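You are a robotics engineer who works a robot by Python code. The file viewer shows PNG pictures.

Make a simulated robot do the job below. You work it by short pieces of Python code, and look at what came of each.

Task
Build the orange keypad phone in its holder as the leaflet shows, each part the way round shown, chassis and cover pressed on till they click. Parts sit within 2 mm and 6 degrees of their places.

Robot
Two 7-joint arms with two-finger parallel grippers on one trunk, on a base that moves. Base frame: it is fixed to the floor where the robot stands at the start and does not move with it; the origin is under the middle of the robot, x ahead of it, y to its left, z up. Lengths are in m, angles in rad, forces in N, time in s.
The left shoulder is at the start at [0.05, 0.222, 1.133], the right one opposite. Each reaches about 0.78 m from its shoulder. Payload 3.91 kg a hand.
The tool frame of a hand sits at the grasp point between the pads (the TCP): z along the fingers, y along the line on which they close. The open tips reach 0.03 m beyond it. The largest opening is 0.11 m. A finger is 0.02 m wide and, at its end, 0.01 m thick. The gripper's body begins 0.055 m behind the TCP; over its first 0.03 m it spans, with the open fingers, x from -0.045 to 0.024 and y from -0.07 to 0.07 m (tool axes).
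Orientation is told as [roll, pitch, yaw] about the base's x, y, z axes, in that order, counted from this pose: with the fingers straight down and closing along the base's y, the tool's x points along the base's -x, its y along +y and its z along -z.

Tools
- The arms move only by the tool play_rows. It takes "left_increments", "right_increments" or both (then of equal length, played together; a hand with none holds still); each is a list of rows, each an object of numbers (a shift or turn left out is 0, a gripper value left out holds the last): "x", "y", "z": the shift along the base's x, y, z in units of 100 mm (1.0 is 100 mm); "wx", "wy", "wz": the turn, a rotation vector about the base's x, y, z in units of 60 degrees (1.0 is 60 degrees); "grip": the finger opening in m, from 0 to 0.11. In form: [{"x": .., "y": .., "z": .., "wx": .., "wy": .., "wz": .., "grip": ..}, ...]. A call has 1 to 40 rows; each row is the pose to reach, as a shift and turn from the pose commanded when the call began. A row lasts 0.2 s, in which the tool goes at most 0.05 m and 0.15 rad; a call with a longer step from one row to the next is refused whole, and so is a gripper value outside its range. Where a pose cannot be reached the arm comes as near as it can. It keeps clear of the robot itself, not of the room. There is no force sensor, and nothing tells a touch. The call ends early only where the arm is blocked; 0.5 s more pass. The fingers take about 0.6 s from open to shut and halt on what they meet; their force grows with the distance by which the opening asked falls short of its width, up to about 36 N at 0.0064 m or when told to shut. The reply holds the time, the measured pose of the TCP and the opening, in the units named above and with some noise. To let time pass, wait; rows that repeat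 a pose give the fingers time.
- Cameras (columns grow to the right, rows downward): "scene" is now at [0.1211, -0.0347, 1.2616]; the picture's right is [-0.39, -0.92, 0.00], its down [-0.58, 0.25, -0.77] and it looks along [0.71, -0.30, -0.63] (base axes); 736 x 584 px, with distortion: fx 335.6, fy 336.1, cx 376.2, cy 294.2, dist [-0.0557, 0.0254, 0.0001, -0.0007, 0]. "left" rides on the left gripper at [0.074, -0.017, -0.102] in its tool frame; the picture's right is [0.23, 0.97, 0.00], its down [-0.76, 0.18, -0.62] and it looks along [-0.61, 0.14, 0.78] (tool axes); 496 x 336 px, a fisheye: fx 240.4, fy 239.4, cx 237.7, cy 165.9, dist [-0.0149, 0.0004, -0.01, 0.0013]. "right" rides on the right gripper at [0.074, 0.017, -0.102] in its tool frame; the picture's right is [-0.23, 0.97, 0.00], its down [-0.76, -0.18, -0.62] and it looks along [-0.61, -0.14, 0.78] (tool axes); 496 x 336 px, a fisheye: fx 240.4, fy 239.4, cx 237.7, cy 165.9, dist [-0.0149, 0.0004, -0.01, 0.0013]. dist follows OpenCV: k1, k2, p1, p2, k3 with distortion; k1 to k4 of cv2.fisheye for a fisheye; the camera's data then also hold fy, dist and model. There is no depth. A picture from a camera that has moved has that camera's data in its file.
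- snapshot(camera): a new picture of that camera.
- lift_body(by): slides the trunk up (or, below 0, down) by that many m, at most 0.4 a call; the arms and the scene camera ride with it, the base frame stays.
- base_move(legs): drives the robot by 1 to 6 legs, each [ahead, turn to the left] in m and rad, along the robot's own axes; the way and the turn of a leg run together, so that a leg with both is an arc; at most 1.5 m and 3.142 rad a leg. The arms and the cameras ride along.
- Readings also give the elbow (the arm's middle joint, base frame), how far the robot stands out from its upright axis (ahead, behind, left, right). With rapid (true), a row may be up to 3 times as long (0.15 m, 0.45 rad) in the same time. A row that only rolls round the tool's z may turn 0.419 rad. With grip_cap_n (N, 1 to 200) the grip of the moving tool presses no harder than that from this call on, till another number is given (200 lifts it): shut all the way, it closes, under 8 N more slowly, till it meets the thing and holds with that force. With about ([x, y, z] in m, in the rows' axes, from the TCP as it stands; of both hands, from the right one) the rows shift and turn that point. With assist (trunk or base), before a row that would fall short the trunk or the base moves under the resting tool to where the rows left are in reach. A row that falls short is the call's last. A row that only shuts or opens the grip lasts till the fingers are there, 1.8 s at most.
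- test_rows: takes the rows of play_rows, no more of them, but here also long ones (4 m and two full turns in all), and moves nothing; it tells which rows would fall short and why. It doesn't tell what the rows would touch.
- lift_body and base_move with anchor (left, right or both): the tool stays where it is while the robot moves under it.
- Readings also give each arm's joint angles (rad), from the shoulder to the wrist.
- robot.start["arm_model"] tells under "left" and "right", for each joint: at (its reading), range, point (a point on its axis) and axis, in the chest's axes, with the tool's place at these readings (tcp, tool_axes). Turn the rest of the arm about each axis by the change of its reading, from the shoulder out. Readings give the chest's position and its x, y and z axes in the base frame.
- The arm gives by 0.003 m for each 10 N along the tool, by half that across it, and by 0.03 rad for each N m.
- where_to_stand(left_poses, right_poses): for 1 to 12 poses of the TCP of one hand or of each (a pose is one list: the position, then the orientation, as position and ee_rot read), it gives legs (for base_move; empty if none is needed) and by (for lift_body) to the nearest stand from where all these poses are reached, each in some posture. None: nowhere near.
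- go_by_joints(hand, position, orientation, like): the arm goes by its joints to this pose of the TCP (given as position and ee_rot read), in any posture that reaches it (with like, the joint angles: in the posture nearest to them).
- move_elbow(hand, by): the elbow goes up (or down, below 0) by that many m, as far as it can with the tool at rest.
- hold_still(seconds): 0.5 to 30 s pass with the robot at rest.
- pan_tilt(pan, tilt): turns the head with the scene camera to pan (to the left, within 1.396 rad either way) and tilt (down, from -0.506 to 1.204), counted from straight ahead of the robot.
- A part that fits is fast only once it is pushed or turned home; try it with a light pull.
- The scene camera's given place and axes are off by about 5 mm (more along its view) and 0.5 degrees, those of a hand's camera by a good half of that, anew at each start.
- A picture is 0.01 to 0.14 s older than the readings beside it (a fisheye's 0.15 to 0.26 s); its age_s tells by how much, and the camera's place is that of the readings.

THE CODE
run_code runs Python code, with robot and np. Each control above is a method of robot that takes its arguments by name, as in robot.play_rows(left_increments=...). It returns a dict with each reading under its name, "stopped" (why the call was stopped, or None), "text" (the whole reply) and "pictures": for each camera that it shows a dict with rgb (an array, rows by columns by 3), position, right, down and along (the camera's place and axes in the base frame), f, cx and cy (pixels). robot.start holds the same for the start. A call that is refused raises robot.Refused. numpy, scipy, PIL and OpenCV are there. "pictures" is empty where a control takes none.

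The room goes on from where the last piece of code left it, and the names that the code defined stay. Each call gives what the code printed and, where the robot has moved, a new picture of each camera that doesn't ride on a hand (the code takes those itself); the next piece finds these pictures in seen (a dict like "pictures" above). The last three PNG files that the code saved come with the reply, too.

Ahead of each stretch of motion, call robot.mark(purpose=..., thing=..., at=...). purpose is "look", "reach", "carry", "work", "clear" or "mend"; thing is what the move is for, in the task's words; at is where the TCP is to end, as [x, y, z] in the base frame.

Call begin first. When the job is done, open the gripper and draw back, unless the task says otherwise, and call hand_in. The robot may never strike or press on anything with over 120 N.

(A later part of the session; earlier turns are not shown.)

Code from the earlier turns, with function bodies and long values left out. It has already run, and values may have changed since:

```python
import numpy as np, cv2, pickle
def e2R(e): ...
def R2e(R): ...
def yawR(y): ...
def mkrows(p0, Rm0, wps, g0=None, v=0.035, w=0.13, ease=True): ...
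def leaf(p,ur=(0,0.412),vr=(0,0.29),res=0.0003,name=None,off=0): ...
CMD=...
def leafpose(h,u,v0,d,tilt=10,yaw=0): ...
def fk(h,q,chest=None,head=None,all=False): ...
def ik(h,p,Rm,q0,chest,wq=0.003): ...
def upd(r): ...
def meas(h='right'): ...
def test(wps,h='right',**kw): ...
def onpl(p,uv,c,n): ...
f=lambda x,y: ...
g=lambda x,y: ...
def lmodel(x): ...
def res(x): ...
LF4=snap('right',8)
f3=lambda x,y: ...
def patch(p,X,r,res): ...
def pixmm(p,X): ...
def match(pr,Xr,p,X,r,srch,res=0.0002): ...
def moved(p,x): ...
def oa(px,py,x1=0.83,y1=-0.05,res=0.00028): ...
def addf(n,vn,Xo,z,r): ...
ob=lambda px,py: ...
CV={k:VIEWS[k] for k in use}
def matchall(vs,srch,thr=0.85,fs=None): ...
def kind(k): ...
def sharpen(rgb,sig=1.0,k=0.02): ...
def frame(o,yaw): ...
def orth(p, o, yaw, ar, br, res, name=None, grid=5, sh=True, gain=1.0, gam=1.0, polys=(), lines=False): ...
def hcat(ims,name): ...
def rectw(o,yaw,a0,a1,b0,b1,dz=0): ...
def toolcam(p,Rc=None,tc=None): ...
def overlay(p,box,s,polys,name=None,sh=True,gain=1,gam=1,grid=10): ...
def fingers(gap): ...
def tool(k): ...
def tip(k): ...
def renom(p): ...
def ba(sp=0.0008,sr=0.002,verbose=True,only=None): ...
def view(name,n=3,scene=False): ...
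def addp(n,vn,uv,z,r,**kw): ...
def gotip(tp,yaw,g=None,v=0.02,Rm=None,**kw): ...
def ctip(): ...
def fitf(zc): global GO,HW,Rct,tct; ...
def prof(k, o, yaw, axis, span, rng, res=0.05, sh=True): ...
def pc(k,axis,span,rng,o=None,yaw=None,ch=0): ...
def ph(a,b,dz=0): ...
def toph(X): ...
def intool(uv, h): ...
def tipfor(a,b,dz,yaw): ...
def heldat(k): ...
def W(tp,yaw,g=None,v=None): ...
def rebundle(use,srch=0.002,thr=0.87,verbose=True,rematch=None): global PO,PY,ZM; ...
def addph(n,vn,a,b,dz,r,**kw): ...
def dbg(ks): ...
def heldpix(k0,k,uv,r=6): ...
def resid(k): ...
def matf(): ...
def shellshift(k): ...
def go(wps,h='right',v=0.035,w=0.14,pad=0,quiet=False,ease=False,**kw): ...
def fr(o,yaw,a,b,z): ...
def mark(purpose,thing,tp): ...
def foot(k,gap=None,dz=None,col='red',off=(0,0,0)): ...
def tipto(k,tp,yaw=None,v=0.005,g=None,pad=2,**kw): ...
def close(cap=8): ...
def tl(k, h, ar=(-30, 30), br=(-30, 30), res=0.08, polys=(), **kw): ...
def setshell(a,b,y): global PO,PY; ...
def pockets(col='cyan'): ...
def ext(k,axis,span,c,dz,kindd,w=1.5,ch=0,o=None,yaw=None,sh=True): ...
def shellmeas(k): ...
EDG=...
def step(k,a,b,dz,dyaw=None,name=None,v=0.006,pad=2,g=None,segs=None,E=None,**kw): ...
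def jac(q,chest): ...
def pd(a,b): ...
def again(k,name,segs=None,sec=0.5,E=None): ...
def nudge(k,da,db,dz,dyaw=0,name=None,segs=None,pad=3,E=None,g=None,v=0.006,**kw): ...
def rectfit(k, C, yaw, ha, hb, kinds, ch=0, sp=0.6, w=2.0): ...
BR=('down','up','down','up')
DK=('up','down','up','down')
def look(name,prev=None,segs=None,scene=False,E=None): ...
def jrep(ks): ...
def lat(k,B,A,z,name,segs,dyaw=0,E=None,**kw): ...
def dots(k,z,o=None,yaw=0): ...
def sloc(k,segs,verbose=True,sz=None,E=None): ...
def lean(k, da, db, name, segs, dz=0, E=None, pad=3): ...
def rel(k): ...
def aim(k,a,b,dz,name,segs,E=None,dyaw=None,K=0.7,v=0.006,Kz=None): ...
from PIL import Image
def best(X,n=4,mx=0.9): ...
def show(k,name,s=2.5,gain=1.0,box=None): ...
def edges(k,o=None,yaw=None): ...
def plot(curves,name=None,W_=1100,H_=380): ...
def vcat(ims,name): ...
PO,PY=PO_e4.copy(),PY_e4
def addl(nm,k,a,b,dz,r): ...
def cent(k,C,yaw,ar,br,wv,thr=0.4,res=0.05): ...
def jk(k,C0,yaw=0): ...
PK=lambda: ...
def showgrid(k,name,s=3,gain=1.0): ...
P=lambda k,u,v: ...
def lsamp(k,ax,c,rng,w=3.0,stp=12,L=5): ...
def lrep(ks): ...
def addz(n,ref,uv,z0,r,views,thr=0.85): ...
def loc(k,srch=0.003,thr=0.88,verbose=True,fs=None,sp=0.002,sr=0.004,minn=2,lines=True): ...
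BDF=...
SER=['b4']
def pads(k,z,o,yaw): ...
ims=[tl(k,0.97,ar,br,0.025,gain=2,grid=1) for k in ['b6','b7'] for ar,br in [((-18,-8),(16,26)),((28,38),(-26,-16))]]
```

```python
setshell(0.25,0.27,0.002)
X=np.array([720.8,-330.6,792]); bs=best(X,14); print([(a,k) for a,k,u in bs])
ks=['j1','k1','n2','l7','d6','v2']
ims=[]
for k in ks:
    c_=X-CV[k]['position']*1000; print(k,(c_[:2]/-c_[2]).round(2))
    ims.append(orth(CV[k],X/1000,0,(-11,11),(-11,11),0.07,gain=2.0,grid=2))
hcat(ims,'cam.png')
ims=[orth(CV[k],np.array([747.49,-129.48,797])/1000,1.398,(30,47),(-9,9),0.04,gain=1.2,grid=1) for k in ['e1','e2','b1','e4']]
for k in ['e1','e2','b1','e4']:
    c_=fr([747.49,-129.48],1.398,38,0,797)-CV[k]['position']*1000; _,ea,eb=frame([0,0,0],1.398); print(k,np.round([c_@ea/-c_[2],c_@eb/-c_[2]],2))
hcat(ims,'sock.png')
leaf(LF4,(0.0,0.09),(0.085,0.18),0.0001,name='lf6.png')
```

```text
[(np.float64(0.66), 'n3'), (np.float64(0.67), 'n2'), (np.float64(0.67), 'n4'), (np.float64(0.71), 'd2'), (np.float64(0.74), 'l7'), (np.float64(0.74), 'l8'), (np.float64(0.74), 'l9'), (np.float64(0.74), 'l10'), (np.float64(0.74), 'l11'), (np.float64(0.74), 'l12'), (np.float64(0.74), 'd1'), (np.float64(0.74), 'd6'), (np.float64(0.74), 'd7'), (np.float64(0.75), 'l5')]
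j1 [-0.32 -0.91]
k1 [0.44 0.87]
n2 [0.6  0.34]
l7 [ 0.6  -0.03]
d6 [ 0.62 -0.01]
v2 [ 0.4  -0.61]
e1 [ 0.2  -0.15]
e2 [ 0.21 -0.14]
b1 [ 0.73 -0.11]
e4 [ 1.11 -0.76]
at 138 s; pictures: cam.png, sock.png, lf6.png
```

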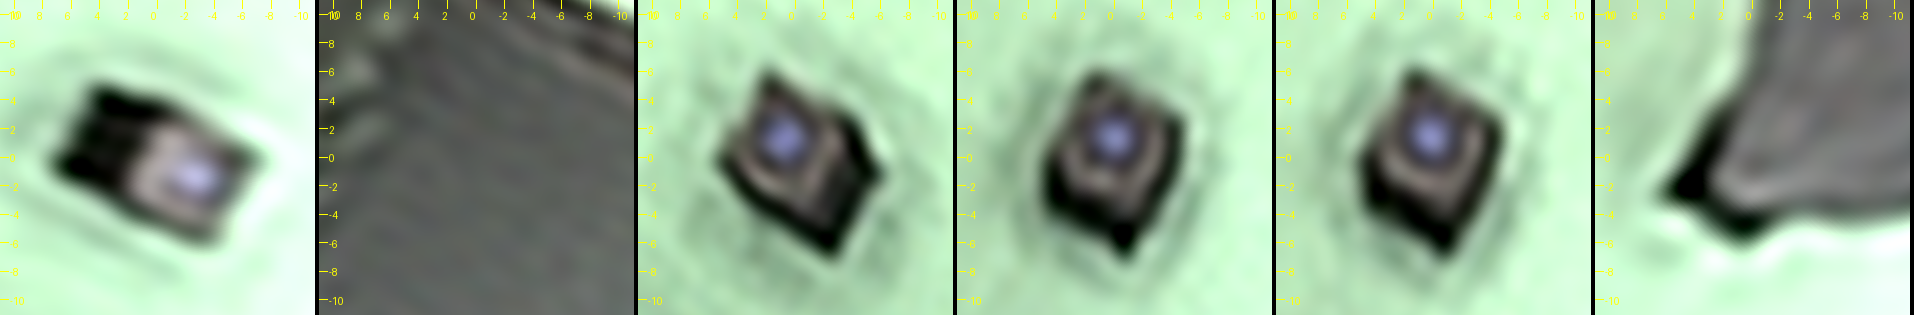

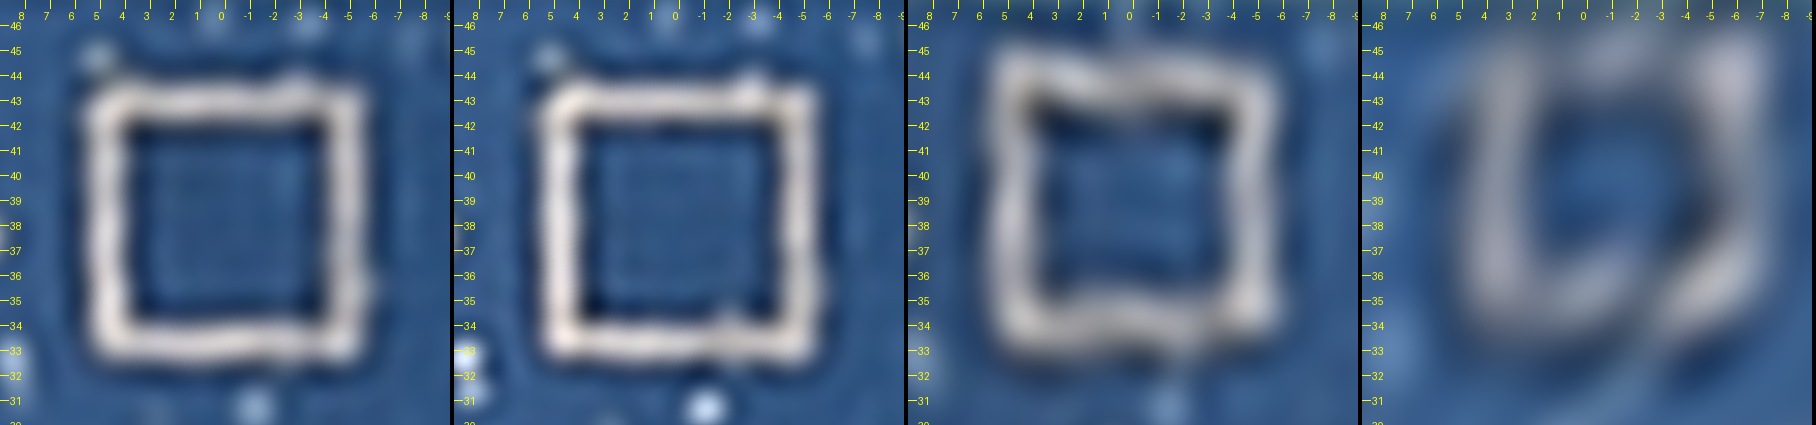

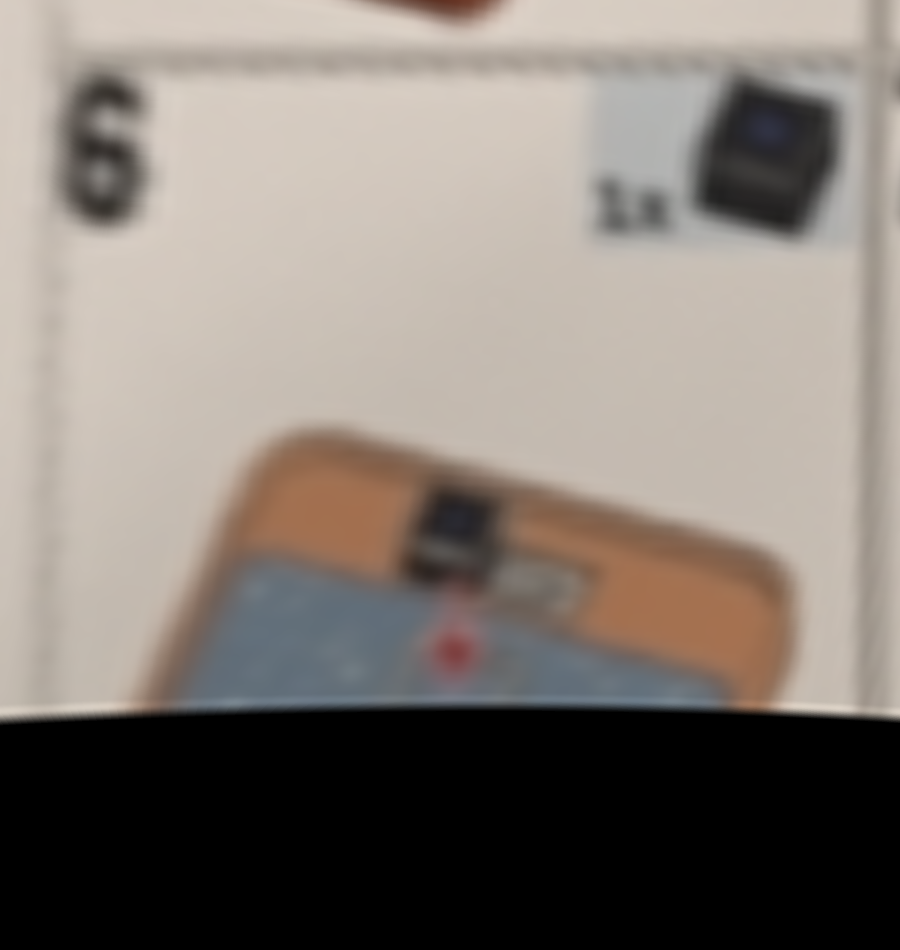

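```python
yw=-0.507; Cc=np.array([720.4,-330.65,795.0]); T=fr(Cc,yw,4.5,0,802.5)+[0.4,-0.4,-0.2]
c=ctip()
wps=[W(c+[0,0,10],CMD['right'][1],0.0505,0.015),W([680,-292,830],-0.33,0.015),W(T+[-3,3,13],yw,0.015),W(T,yw,None,0.015)]
print(test(wps))
mark('reach','camera',[T[0],T[1],792])
r=go(wps,pad=2)
look('c1')
showgrid('c1','e1.png',2.5)
orth(CV['c1'],Cc/1000,yw,(-15,20),(-22,22),0.05,name='e1o.png',polys=foot('c1',dz=795),gain=1.5)
```

```text
every row is in reach
t 139.6 stop None err [ 1.   3.5 -1.5] rerr [ 0.001 -0.002 -0.001] gap 0.0236 q [ 1.32  1.21 -1.22  1.82  1.51 -1.7   1.34] chest z 1.009 tilt [0.0, 0.0]
c1 4  med 0.17 tip [ 724.   -331.51  801.82] tip-cmd [-0.73  1.73 -0.48] rot [ 0.8  1.3 -2.7] read-cmd [ 1.   3.5 -1.5] bad []
at 140 s; pictures: scene, e1.png, e1o.png
```

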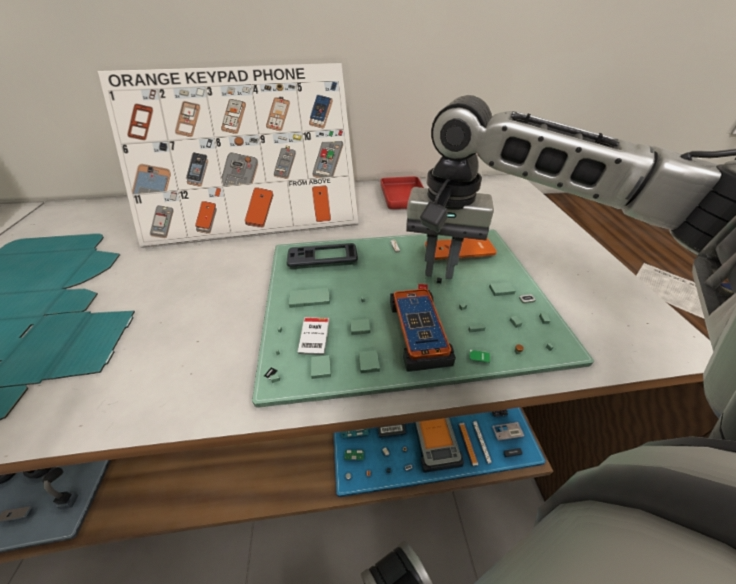

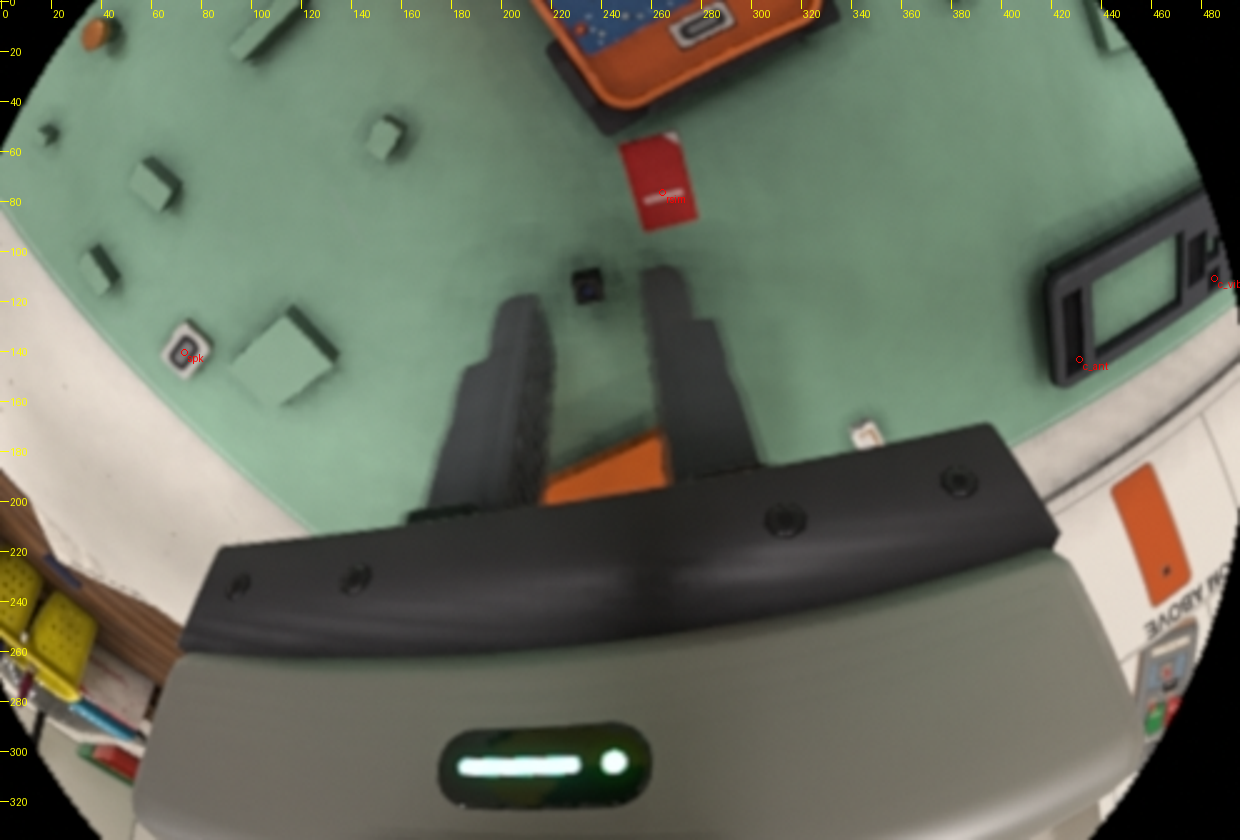

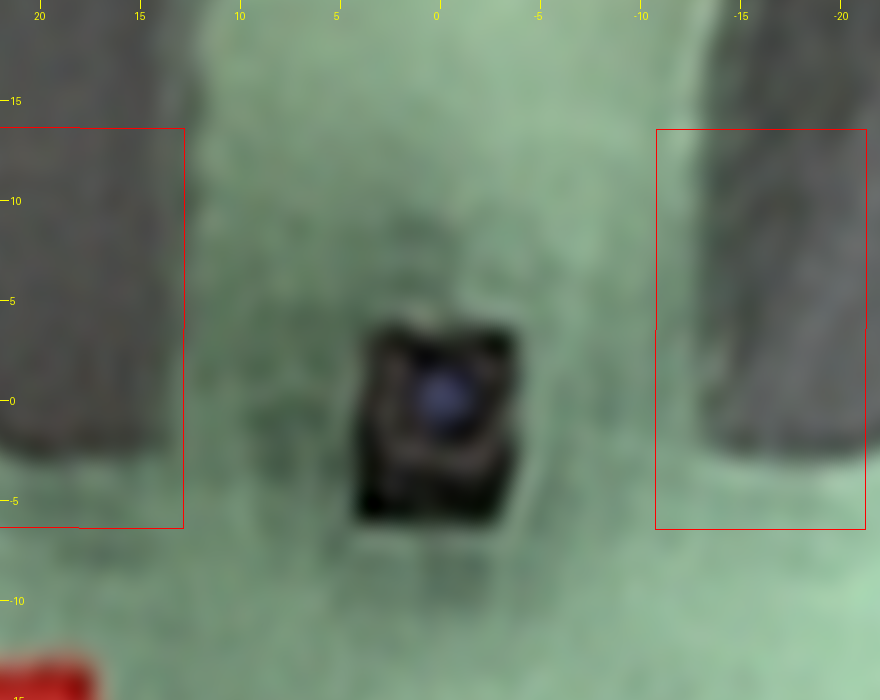

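```python
a_,b_,_=cent('c1',Cc,yw,(-2.5,2.5),(-2.5,2.5),[-0.5,-0.5,1],thr=0.5); Cc=fr(Cc,yw,a_,b_,795); print(Cc)
rectfit('c1',fr(Cc,yw,-1.3,0.3,795),yw,5,3.8,DK,ch=1,w=1.2)
T=fr(Cc,yw,4.5,0,791.7)
tipto('c1',T,yaw=yw-0.012,v=0.008,g=0.015,pad=2)
look('c2','c1')
h=795-tip('c2')[2]*1000; print(h)
tl('c2',h,(-15,6),(-12,12),0.04,gain=1.8,grid=1,name='e3t.png')
print(cent('c2_t',[-4.5,0,h],0,(-2.5,2.5),(-2.5,2.5),[-0.5,-0.5,1],thr=0.5)[:2])
```

```text
[ 720.40271757 -330.94192903  795.        ]
c1 C [ 719.34 -329.86  795.  ] yaw -0.5334 size 9.91 7.75 {'+a': (5.05, 4.85), '-a': (-4.93, -4.99), '+b': (3.96, 3.84), '-b': (-3.84, -3.86)}
move [  0.33  -1.62 -10.12]
t 140.6 stop None err [ 0.1  1.9 -0.4] rerr [-0.001 -0.002  0.002] gap 0.0144 q [ 1.3   1.22 -1.23  1.82  1.5  -1.68  1.34] chest z 1.009 tilt [0.0, 0.0]
c2 3  med 0.18 tip [ 724.55 -333.88  792.06] tip-cmd [-0.52  0.97 -0.13] rot [-0.6  1.  -3.7] read-cmd [ 0.1  1.9 -0.4] bad []
2.9410065068140057
(np.float64(-0.7367342380199267), np.float64(0.6290837079131585))
at 141 s; pictures: scene, e3t.png
```

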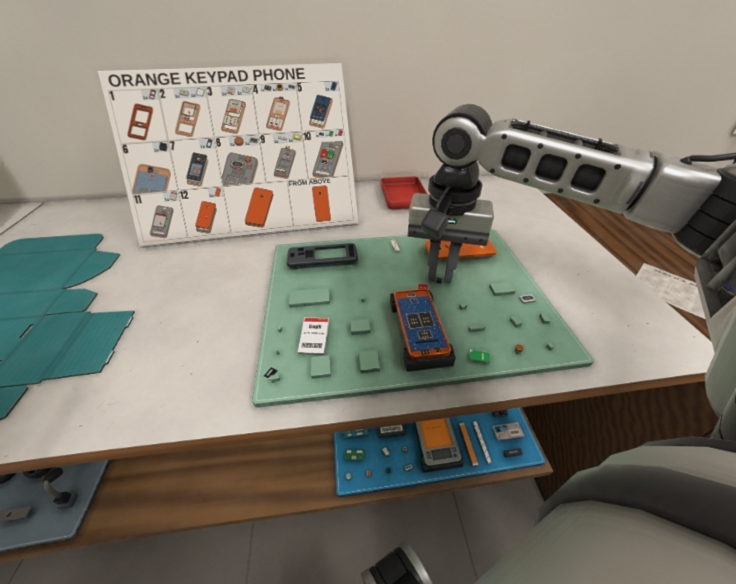

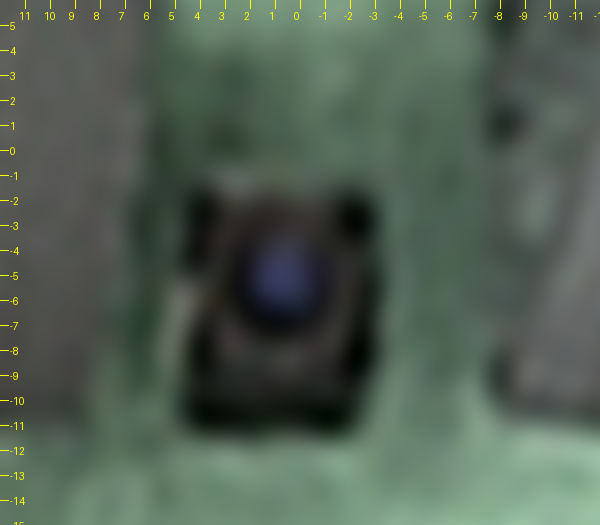

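```python
go([W(ctip(),CMD['right'][1],0.0)],pad=2,grip_cap_n=4)
look('c3','c2')
ims=[tl(k,h,(-15,6),(-12,12),0.04,gain=2,grid=1) for k in ['c2','c3']]
hcat(ims,'e3t.png')
print(cent('c3_t',[-4.8,0,h],0,(-2.5,2.5),(-2.5,2.5),[-0.5,-0.5,1],thr=0.5)[:2])
```

```text
t 142.0 stop None err [ 0.1  1.8 -0.3] rerr [-0.001 -0.002  0.002] gap 0.0069 q [ 1.3   1.22 -1.23  1.82  1.5  -1.68  1.34] chest z 1.009 tilt [0.0, 0.0]
c3 3  med 0.19 tip [ 724.47 -333.82  792.24] tip-cmd [-0.6   1.03  0.06] rot [-0.6  0.9 -3.7] read-cmd [ 0.1  1.8 -0.3] bad []
(np.float64(0.21073486649017545), np.float64(-0.11237972410748163))
at 142 s; pictures: scene, e3t.png
```

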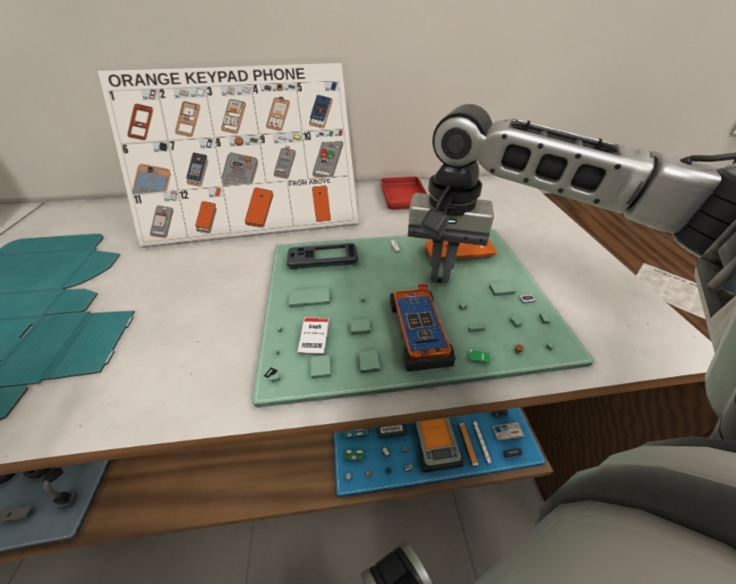

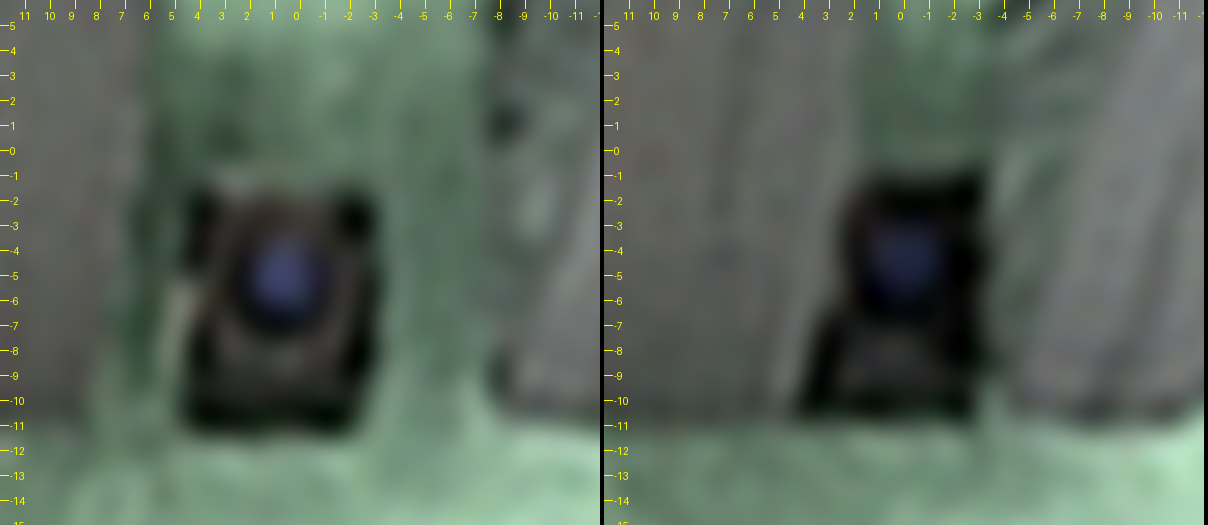

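```python
Cb=np.array([747.47,-129.45,797.0]); yb=1.3985
def calib(ax,c,span,ks,o,yaw,kind='max',ch=0,w=1.5,z0=1.3):
    A=[];y=[]; _,ea,eb=frame([0,0,0],yaw)
    for k in ks:
        m=ext(k,ax,span,c,z0,kind,w=w,ch=ch,o=np.array(o)/1000,yaw=yaw)
        if m is None: continue
        d=CV[k]['position']*1000-o; s=(c-(d@ea if ax=='a' else d@eb))/(d[2]-z0); A.append([1,s]); y.append(m)
    A=np.array(A); y=np.array(y); x=np.linalg.lstsq(np.r_[A/0.1,[[0,1/1.5]]],np.r_[y/0.1,0],rcond=None)[0]
    return round(x[0],2),round(z0+x[1],2),(y-A@x).round(2).tolist()
ks=['e1','e2','b1','b2','v1','e4','e8']
for nm,ax,c,sp in [('simT','a',14.2,(-14,-2)),('simB','a',-12.2,(-14,-2)),('simL','b',16.5,(0,12)),('simM','b',0,(-10,12)),('simR','b',-16.5,(-10,12)),('sdT','a',-18.9,(-6,6)),('sdB','a',-31.2,(-6,0)),('sdL','b',8.2,(-24,-20)),('sdR','b',-8.2,(-29,-21)),('coT','a',42.6,(-3,3)),('coB','a',33,(-3,3)),('coL','b',4.9,(35,41)),('coR','b',-4.6,(35,41))]:
    print(nm,calib(ax,c,sp,ks,Cb,yb))
print('bar',calib('a',-36,(-13,-4),ks,Cb,yb,kind='min',ch=2,z0=0.5))
```

```text
simT (np.float64(14.14), np.float64(1.92), [-0.06, 0.0, -0.09, -0.13, 0.14, 0.03, 0.11])
simB (np.float64(-12.23), np.float64(1.75), [-0.09, -0.0, 0.0, -0.01, 0.1, -0.02, 0.03])
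simL (np.float64(16.66), np.float64(1.63), [-0.01, -0.07, 0.04, 0.09, -0.05, -0.0, 0.01])
simM (np.float64(0.15), np.float64(1.69), [-0.05, -0.03, 0.04, 0.09, -0.05, 0.04, -0.03])
simR (np.float64(-16.34), np.float64(1.84), [-0.07, -0.03, 0.03, 0.08, -0.0, 0.03, -0.03])
sdT (np.float64(-18.67), np.float64(1.8), [-0.08, 0.01, -0.01, -0.02, 0.08, 0.02, -0.01])
sdB (np.float64(-31.05), np.float64(1.93), [-0.04, 0.1, -0.02, -0.05, -0.04, -0.04, 0.09])
sdL (np.float64(8.24), np.float64(1.69), [-0.26, 0.1, 0.17, -0.02, -0.08, 0.09])
sdR (np.float64(-8.08), np.float64(1.6), [-0.08, -0.06, 0.01, 0.12, -0.01, 0.09, -0.08])
coT (np.float64(42.46), np.float64(1.89), [0.0, -0.01, -0.15, -0.14, 0.11, -0.06, 0.24])
coB (np.float64(32.94), np.float64(2.09), [-0.02, -0.02, -0.25, -0.18, 0.19, 0.09, 0.2])
coL (np.float64(4.93), np.float64(2.03), [-0.01, 0.0, -0.02, 0.07, -0.05, 0.04, -0.04])
coR (np.float64(-4.53), np.float64(1.99), [-0.04, 0.02, 0.01, 0.04, -0.02, 0.02, -0.02])
bar (np.float64(-35.72), np.float64(0.09), [0.29, 0.43, -0.43, -0.53, -0.34, 0.32, 0.27])
at 142 s; pictures: none, as the robot has not moved
```

```python
for n,(ax,c) in dict(simT=('a',10.76),simB=('a',-15.61),simL=('b',16.5),simM=('b',0),simR=('b',-16.5),sdT=('a',-22.05),sdB=('a',-34.43),sdL=('b',8.16),sdR=('b',-8.16)).items(): EDG[n]=(ax,c,2.7,'max',0)
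for n,(ax,c) in dict(coT=('a',39.08),coB=('a',29.56),coL=('b',4.76),coR=('b',-4.7)).items(): EDG[n]=(ax,c,2.9,'max',0)
BRD=[('simT',2,15),('simT',-15,-2),('simB',2,15),('simB',-15,-2),('simL',-14,9),('simM',-14,9),('simR',-14,9),('sdT',-6,6),('sdB',-6,6),('sdL',-32,-24),('sdR',-32,-24)]
setshell(0.25,0.27,0.002); sloc('b7',BRD+[('coT',-3,3),('coB',-3,3),('coL',31,38),('coR',31,38)],sz=1)
setshell(0.2,0.15,0.002)
HELD=np.array([4.9,0,-3.7])
T=tipfor(34.32,0,8.0,PY)-np.array([-0.4,0.5,0.3]); c=ctip()
wps=[W(c+[0,0,24],CMD['right'][1],None,0.02),W([705,-305,830],-0.35),W(T+[4,-6,9],PY),W(T,PY,None,0.012)]
print(test(wps))
mark('carry','camera',tipfor(34.32,0,3.5,PY))
go(wps,pad=3)
look('c4',None,BRD)
showgrid('c4','e1.png',2.5)
CO=lambda:[(rectw(PO,PY,30.1,38.5,-4.2,4.2,2.9),'cyan')]
orth(CV['c4'],PO+[0,0,.0029],PY,(5,50),(-30,30),0.06,name='e4o.png',gain=1.4,polys=CO())
tl('c4',h); print(cent('c4_t',[-4.8,0,h],0,(-2.5,2.5),(-2.5,2.5),[-0.5,-0.5,1],thr=0.5)[:2])
```

```text
shell shift [ 0.08  0.22 -0.15] 0.0028 res simT:0.07 simT:0.01 simB:0.01 simB:-0.03 simL:0.01 simM:-0.01 simR:-0.02 sdT:-0.01 sdB:-0.00 sdL:-0.00 sdR:-0.00 coT:-0.04 coB:-0.01 coL:-0.03 coR:0.05
every row is in reach
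t 144.1 stop None err [0.9 1.  1.1] rerr [0.002 0.001 0.002] gap 0.0069 q [ 1.39  1.13 -1.24  2.04  1.58 -1.75  1.31] chest z 1.0061 tilt [0.0, 0.0]
c4 12  med 0.21 tip [ 673.62 -264.75  818.99] tip-cmd [-0.18  0.76  1.89] rot [ 1.3 -3.4 -0.9] read-cmd [0.9 1.  1.1] bad []
shell shift [ 0.36  0.29 -0.  ] 0.0028 res simT:-0.03 simT:0.00 simB:-0.01 simB:0.00 simL:0.02 simM:0.00 simR:-0.04 sdT:0.00 sdB:0.04 sdL:0.03 sdR:-0.01
HELD at [34.33  0.13 13.28] 9.6 [ 0.0019 -0.0031 -0.0018]
(np.float64(0.15738911210704704), np.float64(-0.04386547723400698))
at 144 s; pictures: scene, e1.png, e4o.png
```

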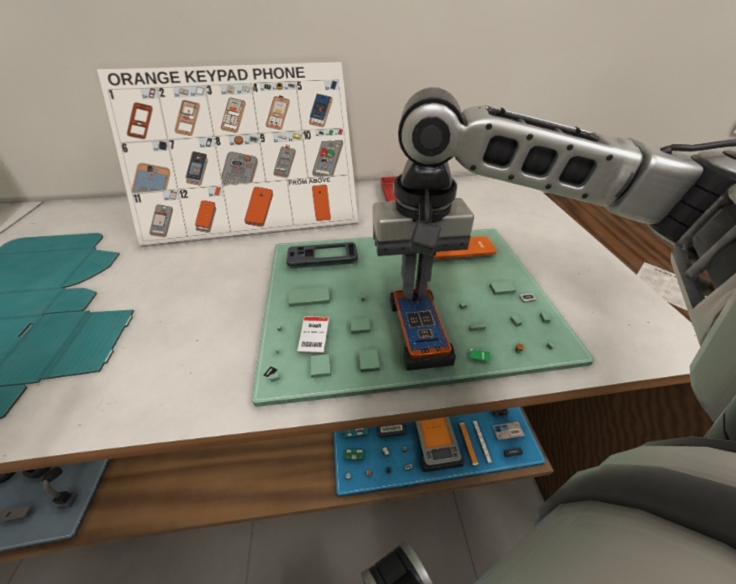

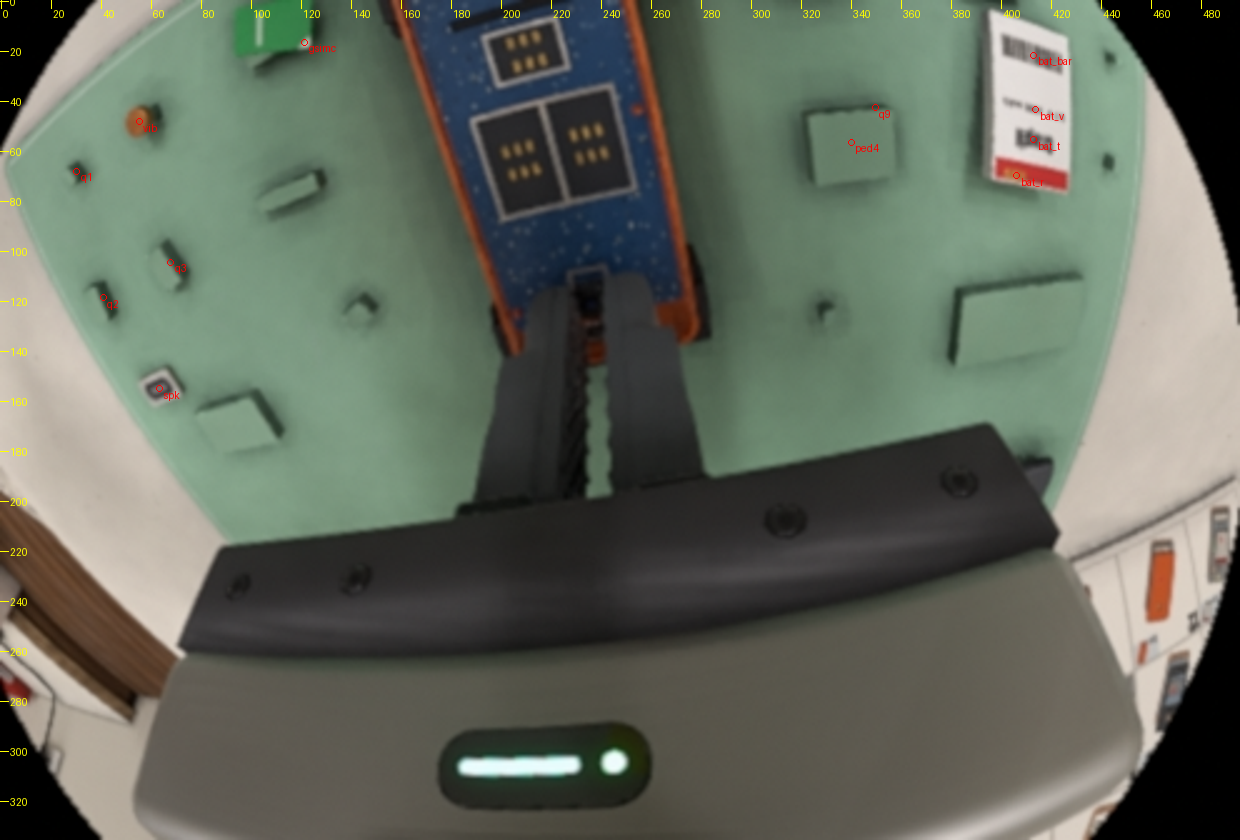

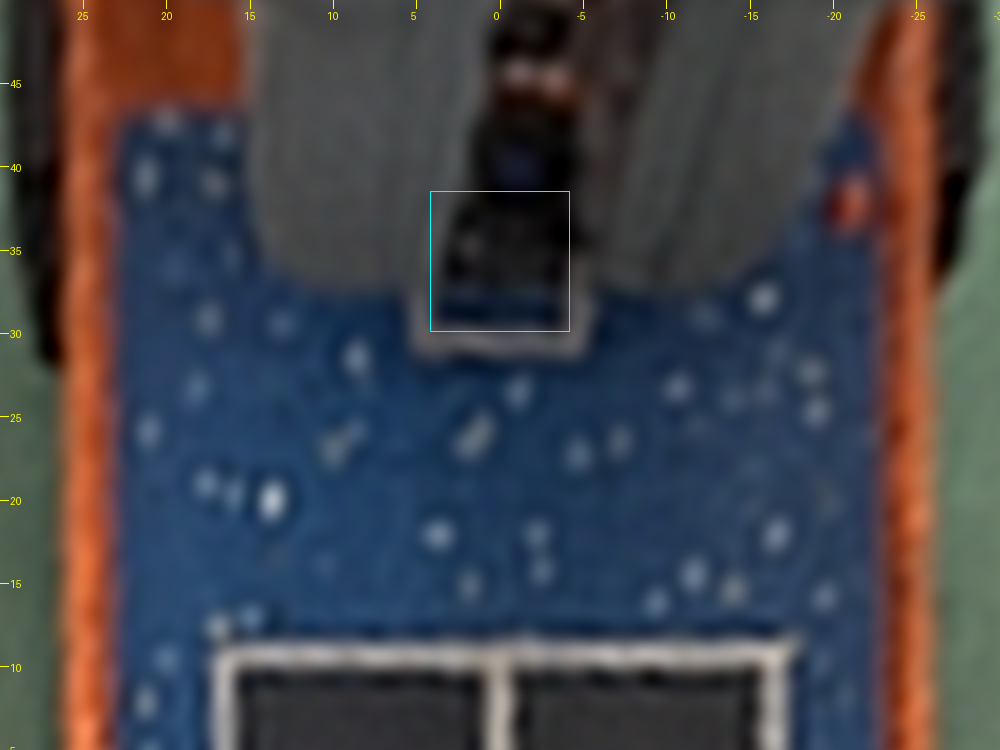

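```python
SER=['c4']; rel('c4')
nudge('c4',0,0,-5.3,name='c5',segs=BRD,v=0.006); rel('c5'); SER.append('c5')
orth(CV['c5'],PO+[0,0,.0029],PY,(20,48),(-20,20),0.04,name='e4o.png',gain=1.8,polys=CO())
tl('c5',h); print(cent('c5_t',[-4.8,0,h],0,(-2.5,2.5),(-2.5,2.5),[-0.5,-0.5,1],thr=0.5)[:2])
```

```text
t 145.0 stop None err [1.3 1.3 0.8] rerr [ 0.001  0.003 -0.   ] gap 0.0069 q [ 1.38  1.13 -1.25  2.04  1.56 -1.74  1.31] chest z 1.0061 tilt [0.0, 0.0]
c5 13  med 0.22 tip [ 673.74 -264.89  813.29] tip-cmd [-0.06  0.62  1.49] rot [ 1.7 -3.5 -1.3] read-cmd [1.3 1.3 0.8] bad []
shell shift [ 0.32  0.25 -0.08] 0.0026 res simT:-0.04 simT:0.00 simB:-0.00 simB:0.00 simL:-0.00 simM:-0.03 simR:0.01 sdT:-0.00 sdB:0.04 sdL:0.03 sdR:-0.01
HELD at [34.51  0.05  7.65] 3.97 [ 0.0023 -0.0031 -0.0019]
(np.float64(0.12558891688845608), np.float64(0.02176354481265643))
at 145 s; pictures: scene, e4o.png
```

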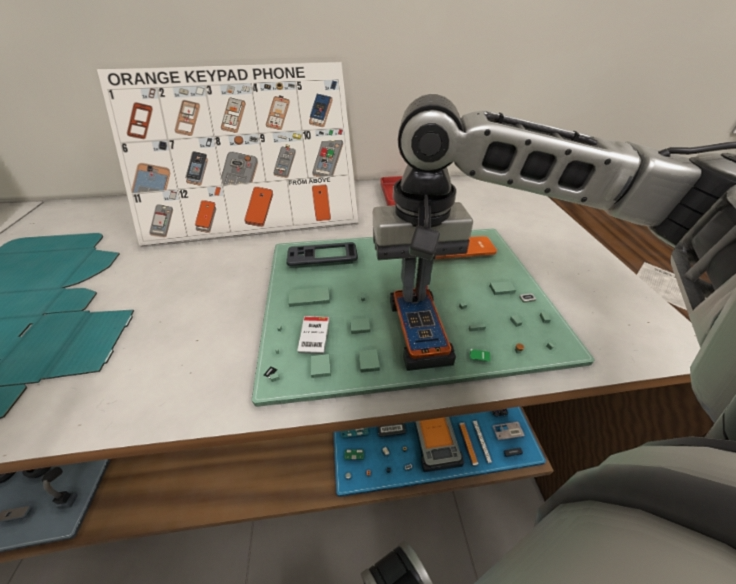

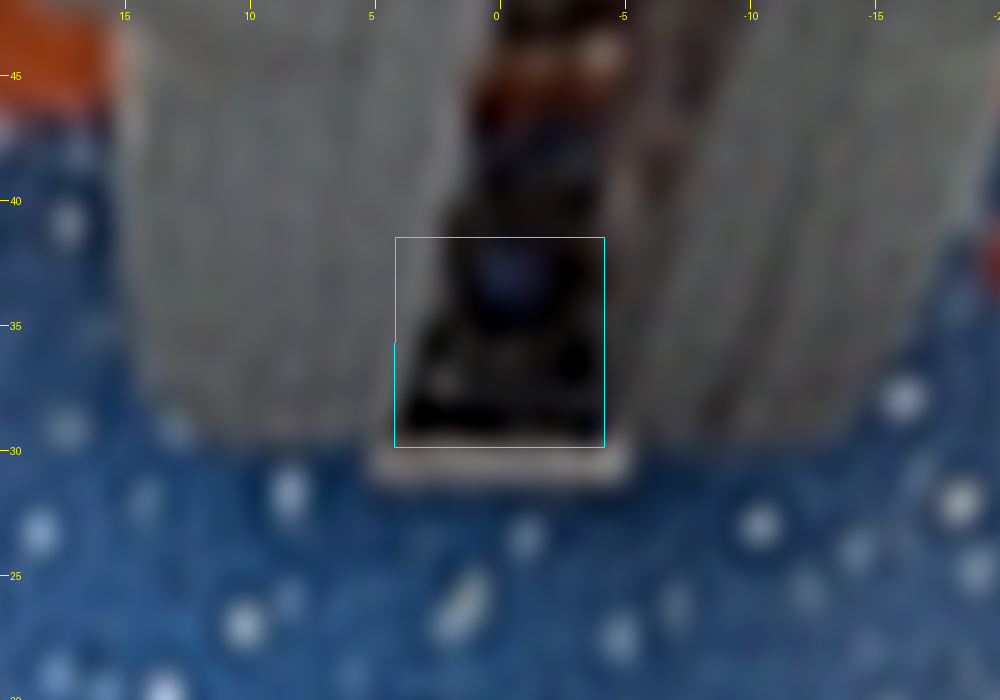

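```python
mark('clear','camera',ctip())
go([W(ctip(),CMD['right'][1],0.013)],pad=2)
look('c6','c5',BRD)
orth(CV['c6'],PO+[0,0,.0029],PY,(20,48),(-20,20),0.04,name='e4o.png',gain=1.8,polys=CO()+[(rectw(PO,PY,30.8,37.8,-3.5,3.5,6.6),'yellow')])
tl('c6',h); print(cent('c6_t',[-4.8,0,h],0,(-2.5,2.5),(-2.5,2.5),[-0.5,-0.5,1],thr=0.5)[:2])
```

```text
t 146.0 stop None err [1.3 1.3 0.8] rerr [ 0.001  0.003 -0.   ] gap 0.0127 q [ 1.38  1.13 -1.25  2.04  1.56 -1.74  1.31] chest z 1.0061 tilt [0.0, 0.0]
c6 13  med 0.27 tip [ 673.76 -264.91  813.32] tip-cmd [-0.03  0.6   1.52] rot [ 1.5 -3.4 -1.4] read-cmd [1.3 1.3 0.8] bad ['bat_r']
shell shift [ 0.33  0.27 -0.12] 0.0028 res simT:-0.02 simT:-0.00 simB:0.00 simB:-0.00 simL:-0.01 simM:-0.01 simR:0.01 sdT:0.00 sdB:0.02 sdL:0.03 sdR:-0.03
HELD at [34.53  0.01  7.72] 4.03 [ 0.0021 -0.0031 -0.0022]
(np.float64(-0.4076228750963966), np.float64(0.2174591919894907))
at 146 s; pictures: scene, e4o.png
```

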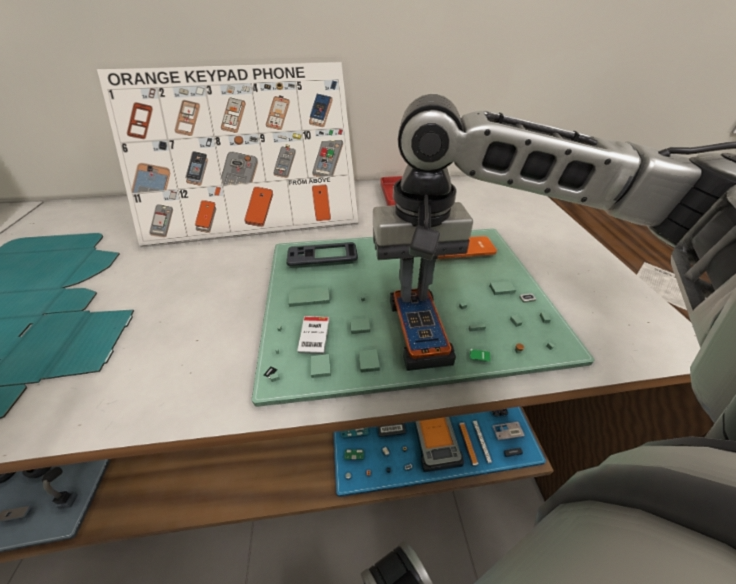

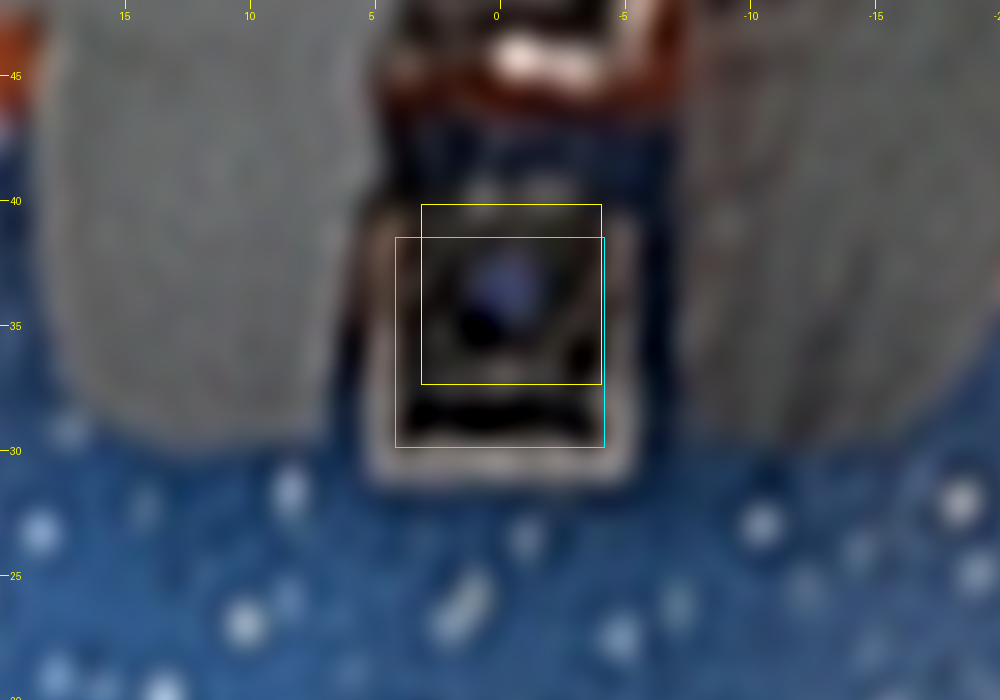

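```python
CH=np.array([840,-163.5,803.8]); CY=1.39
ims=[]
for k in ['e1','b1','v1','j1']:
    c_=CH-CV[k]['position']*1000; _,ea,eb=frame([0,0,0],CY); print(k,np.round([c_@ea/-c_[2],c_@eb/-c_[2]],2))
    ims.append(orth(CV[k],CH/1000,CY,(-70,70),(-35,35),0.14,gain=2.0))
hcat(ims,'ch.png')
leaf(LF4,(0.08,0.17),(0.085,0.18),0.0001,name='lf7.png')
```

```text
e1 [-0.2  -0.89]
b1 [ 0.36 -0.84]
v1 [-0.17 -0.58]
j1 [ 0.4  -0.52]
at 146 s; pictures: lf7.png
```

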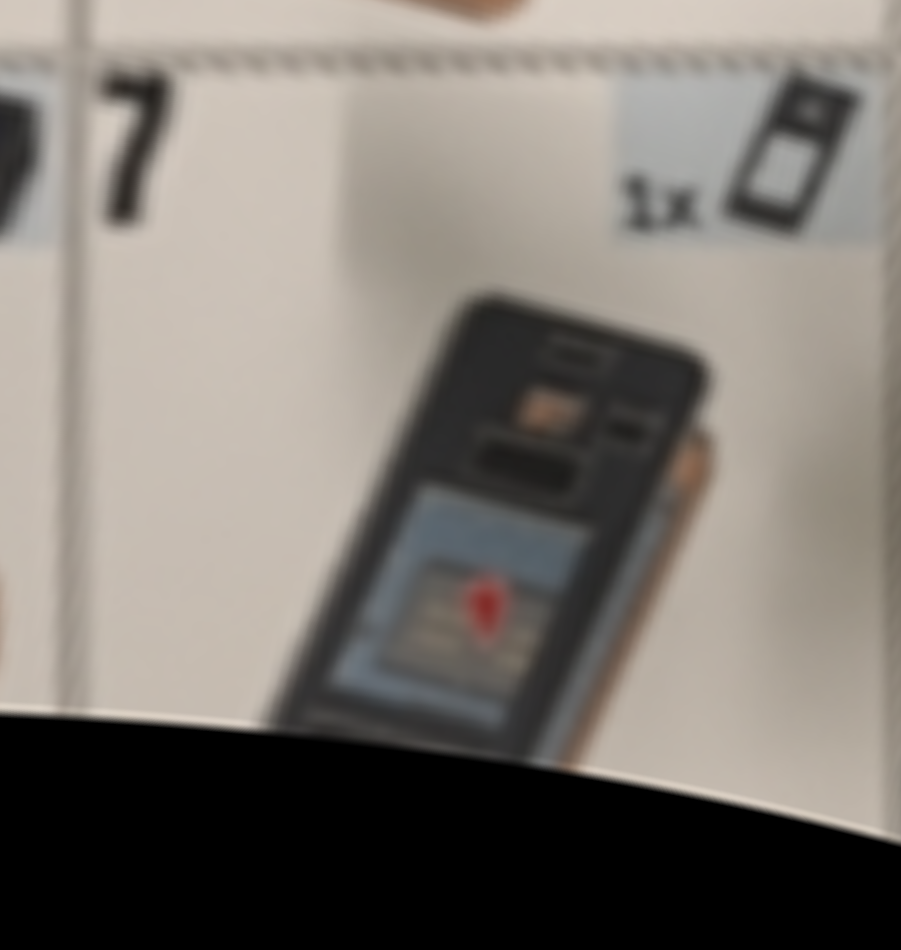

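```python
M=Image.new('RGB',(2000,1000))
for i,im in enumerate(ims): M.paste(im,(i*500,0))
M.save('ch2.png')
overlay(CV['c1'],(400,60,496,165),9,[],name='ch3.png',gain=2.2)
overlay(CV['b1'],(40,25,165,195),6,[],name='ch4.png',gain=2.2)
```

```text
at 146 s; pictures: ch2.png, ch3.png, ch4.png
```

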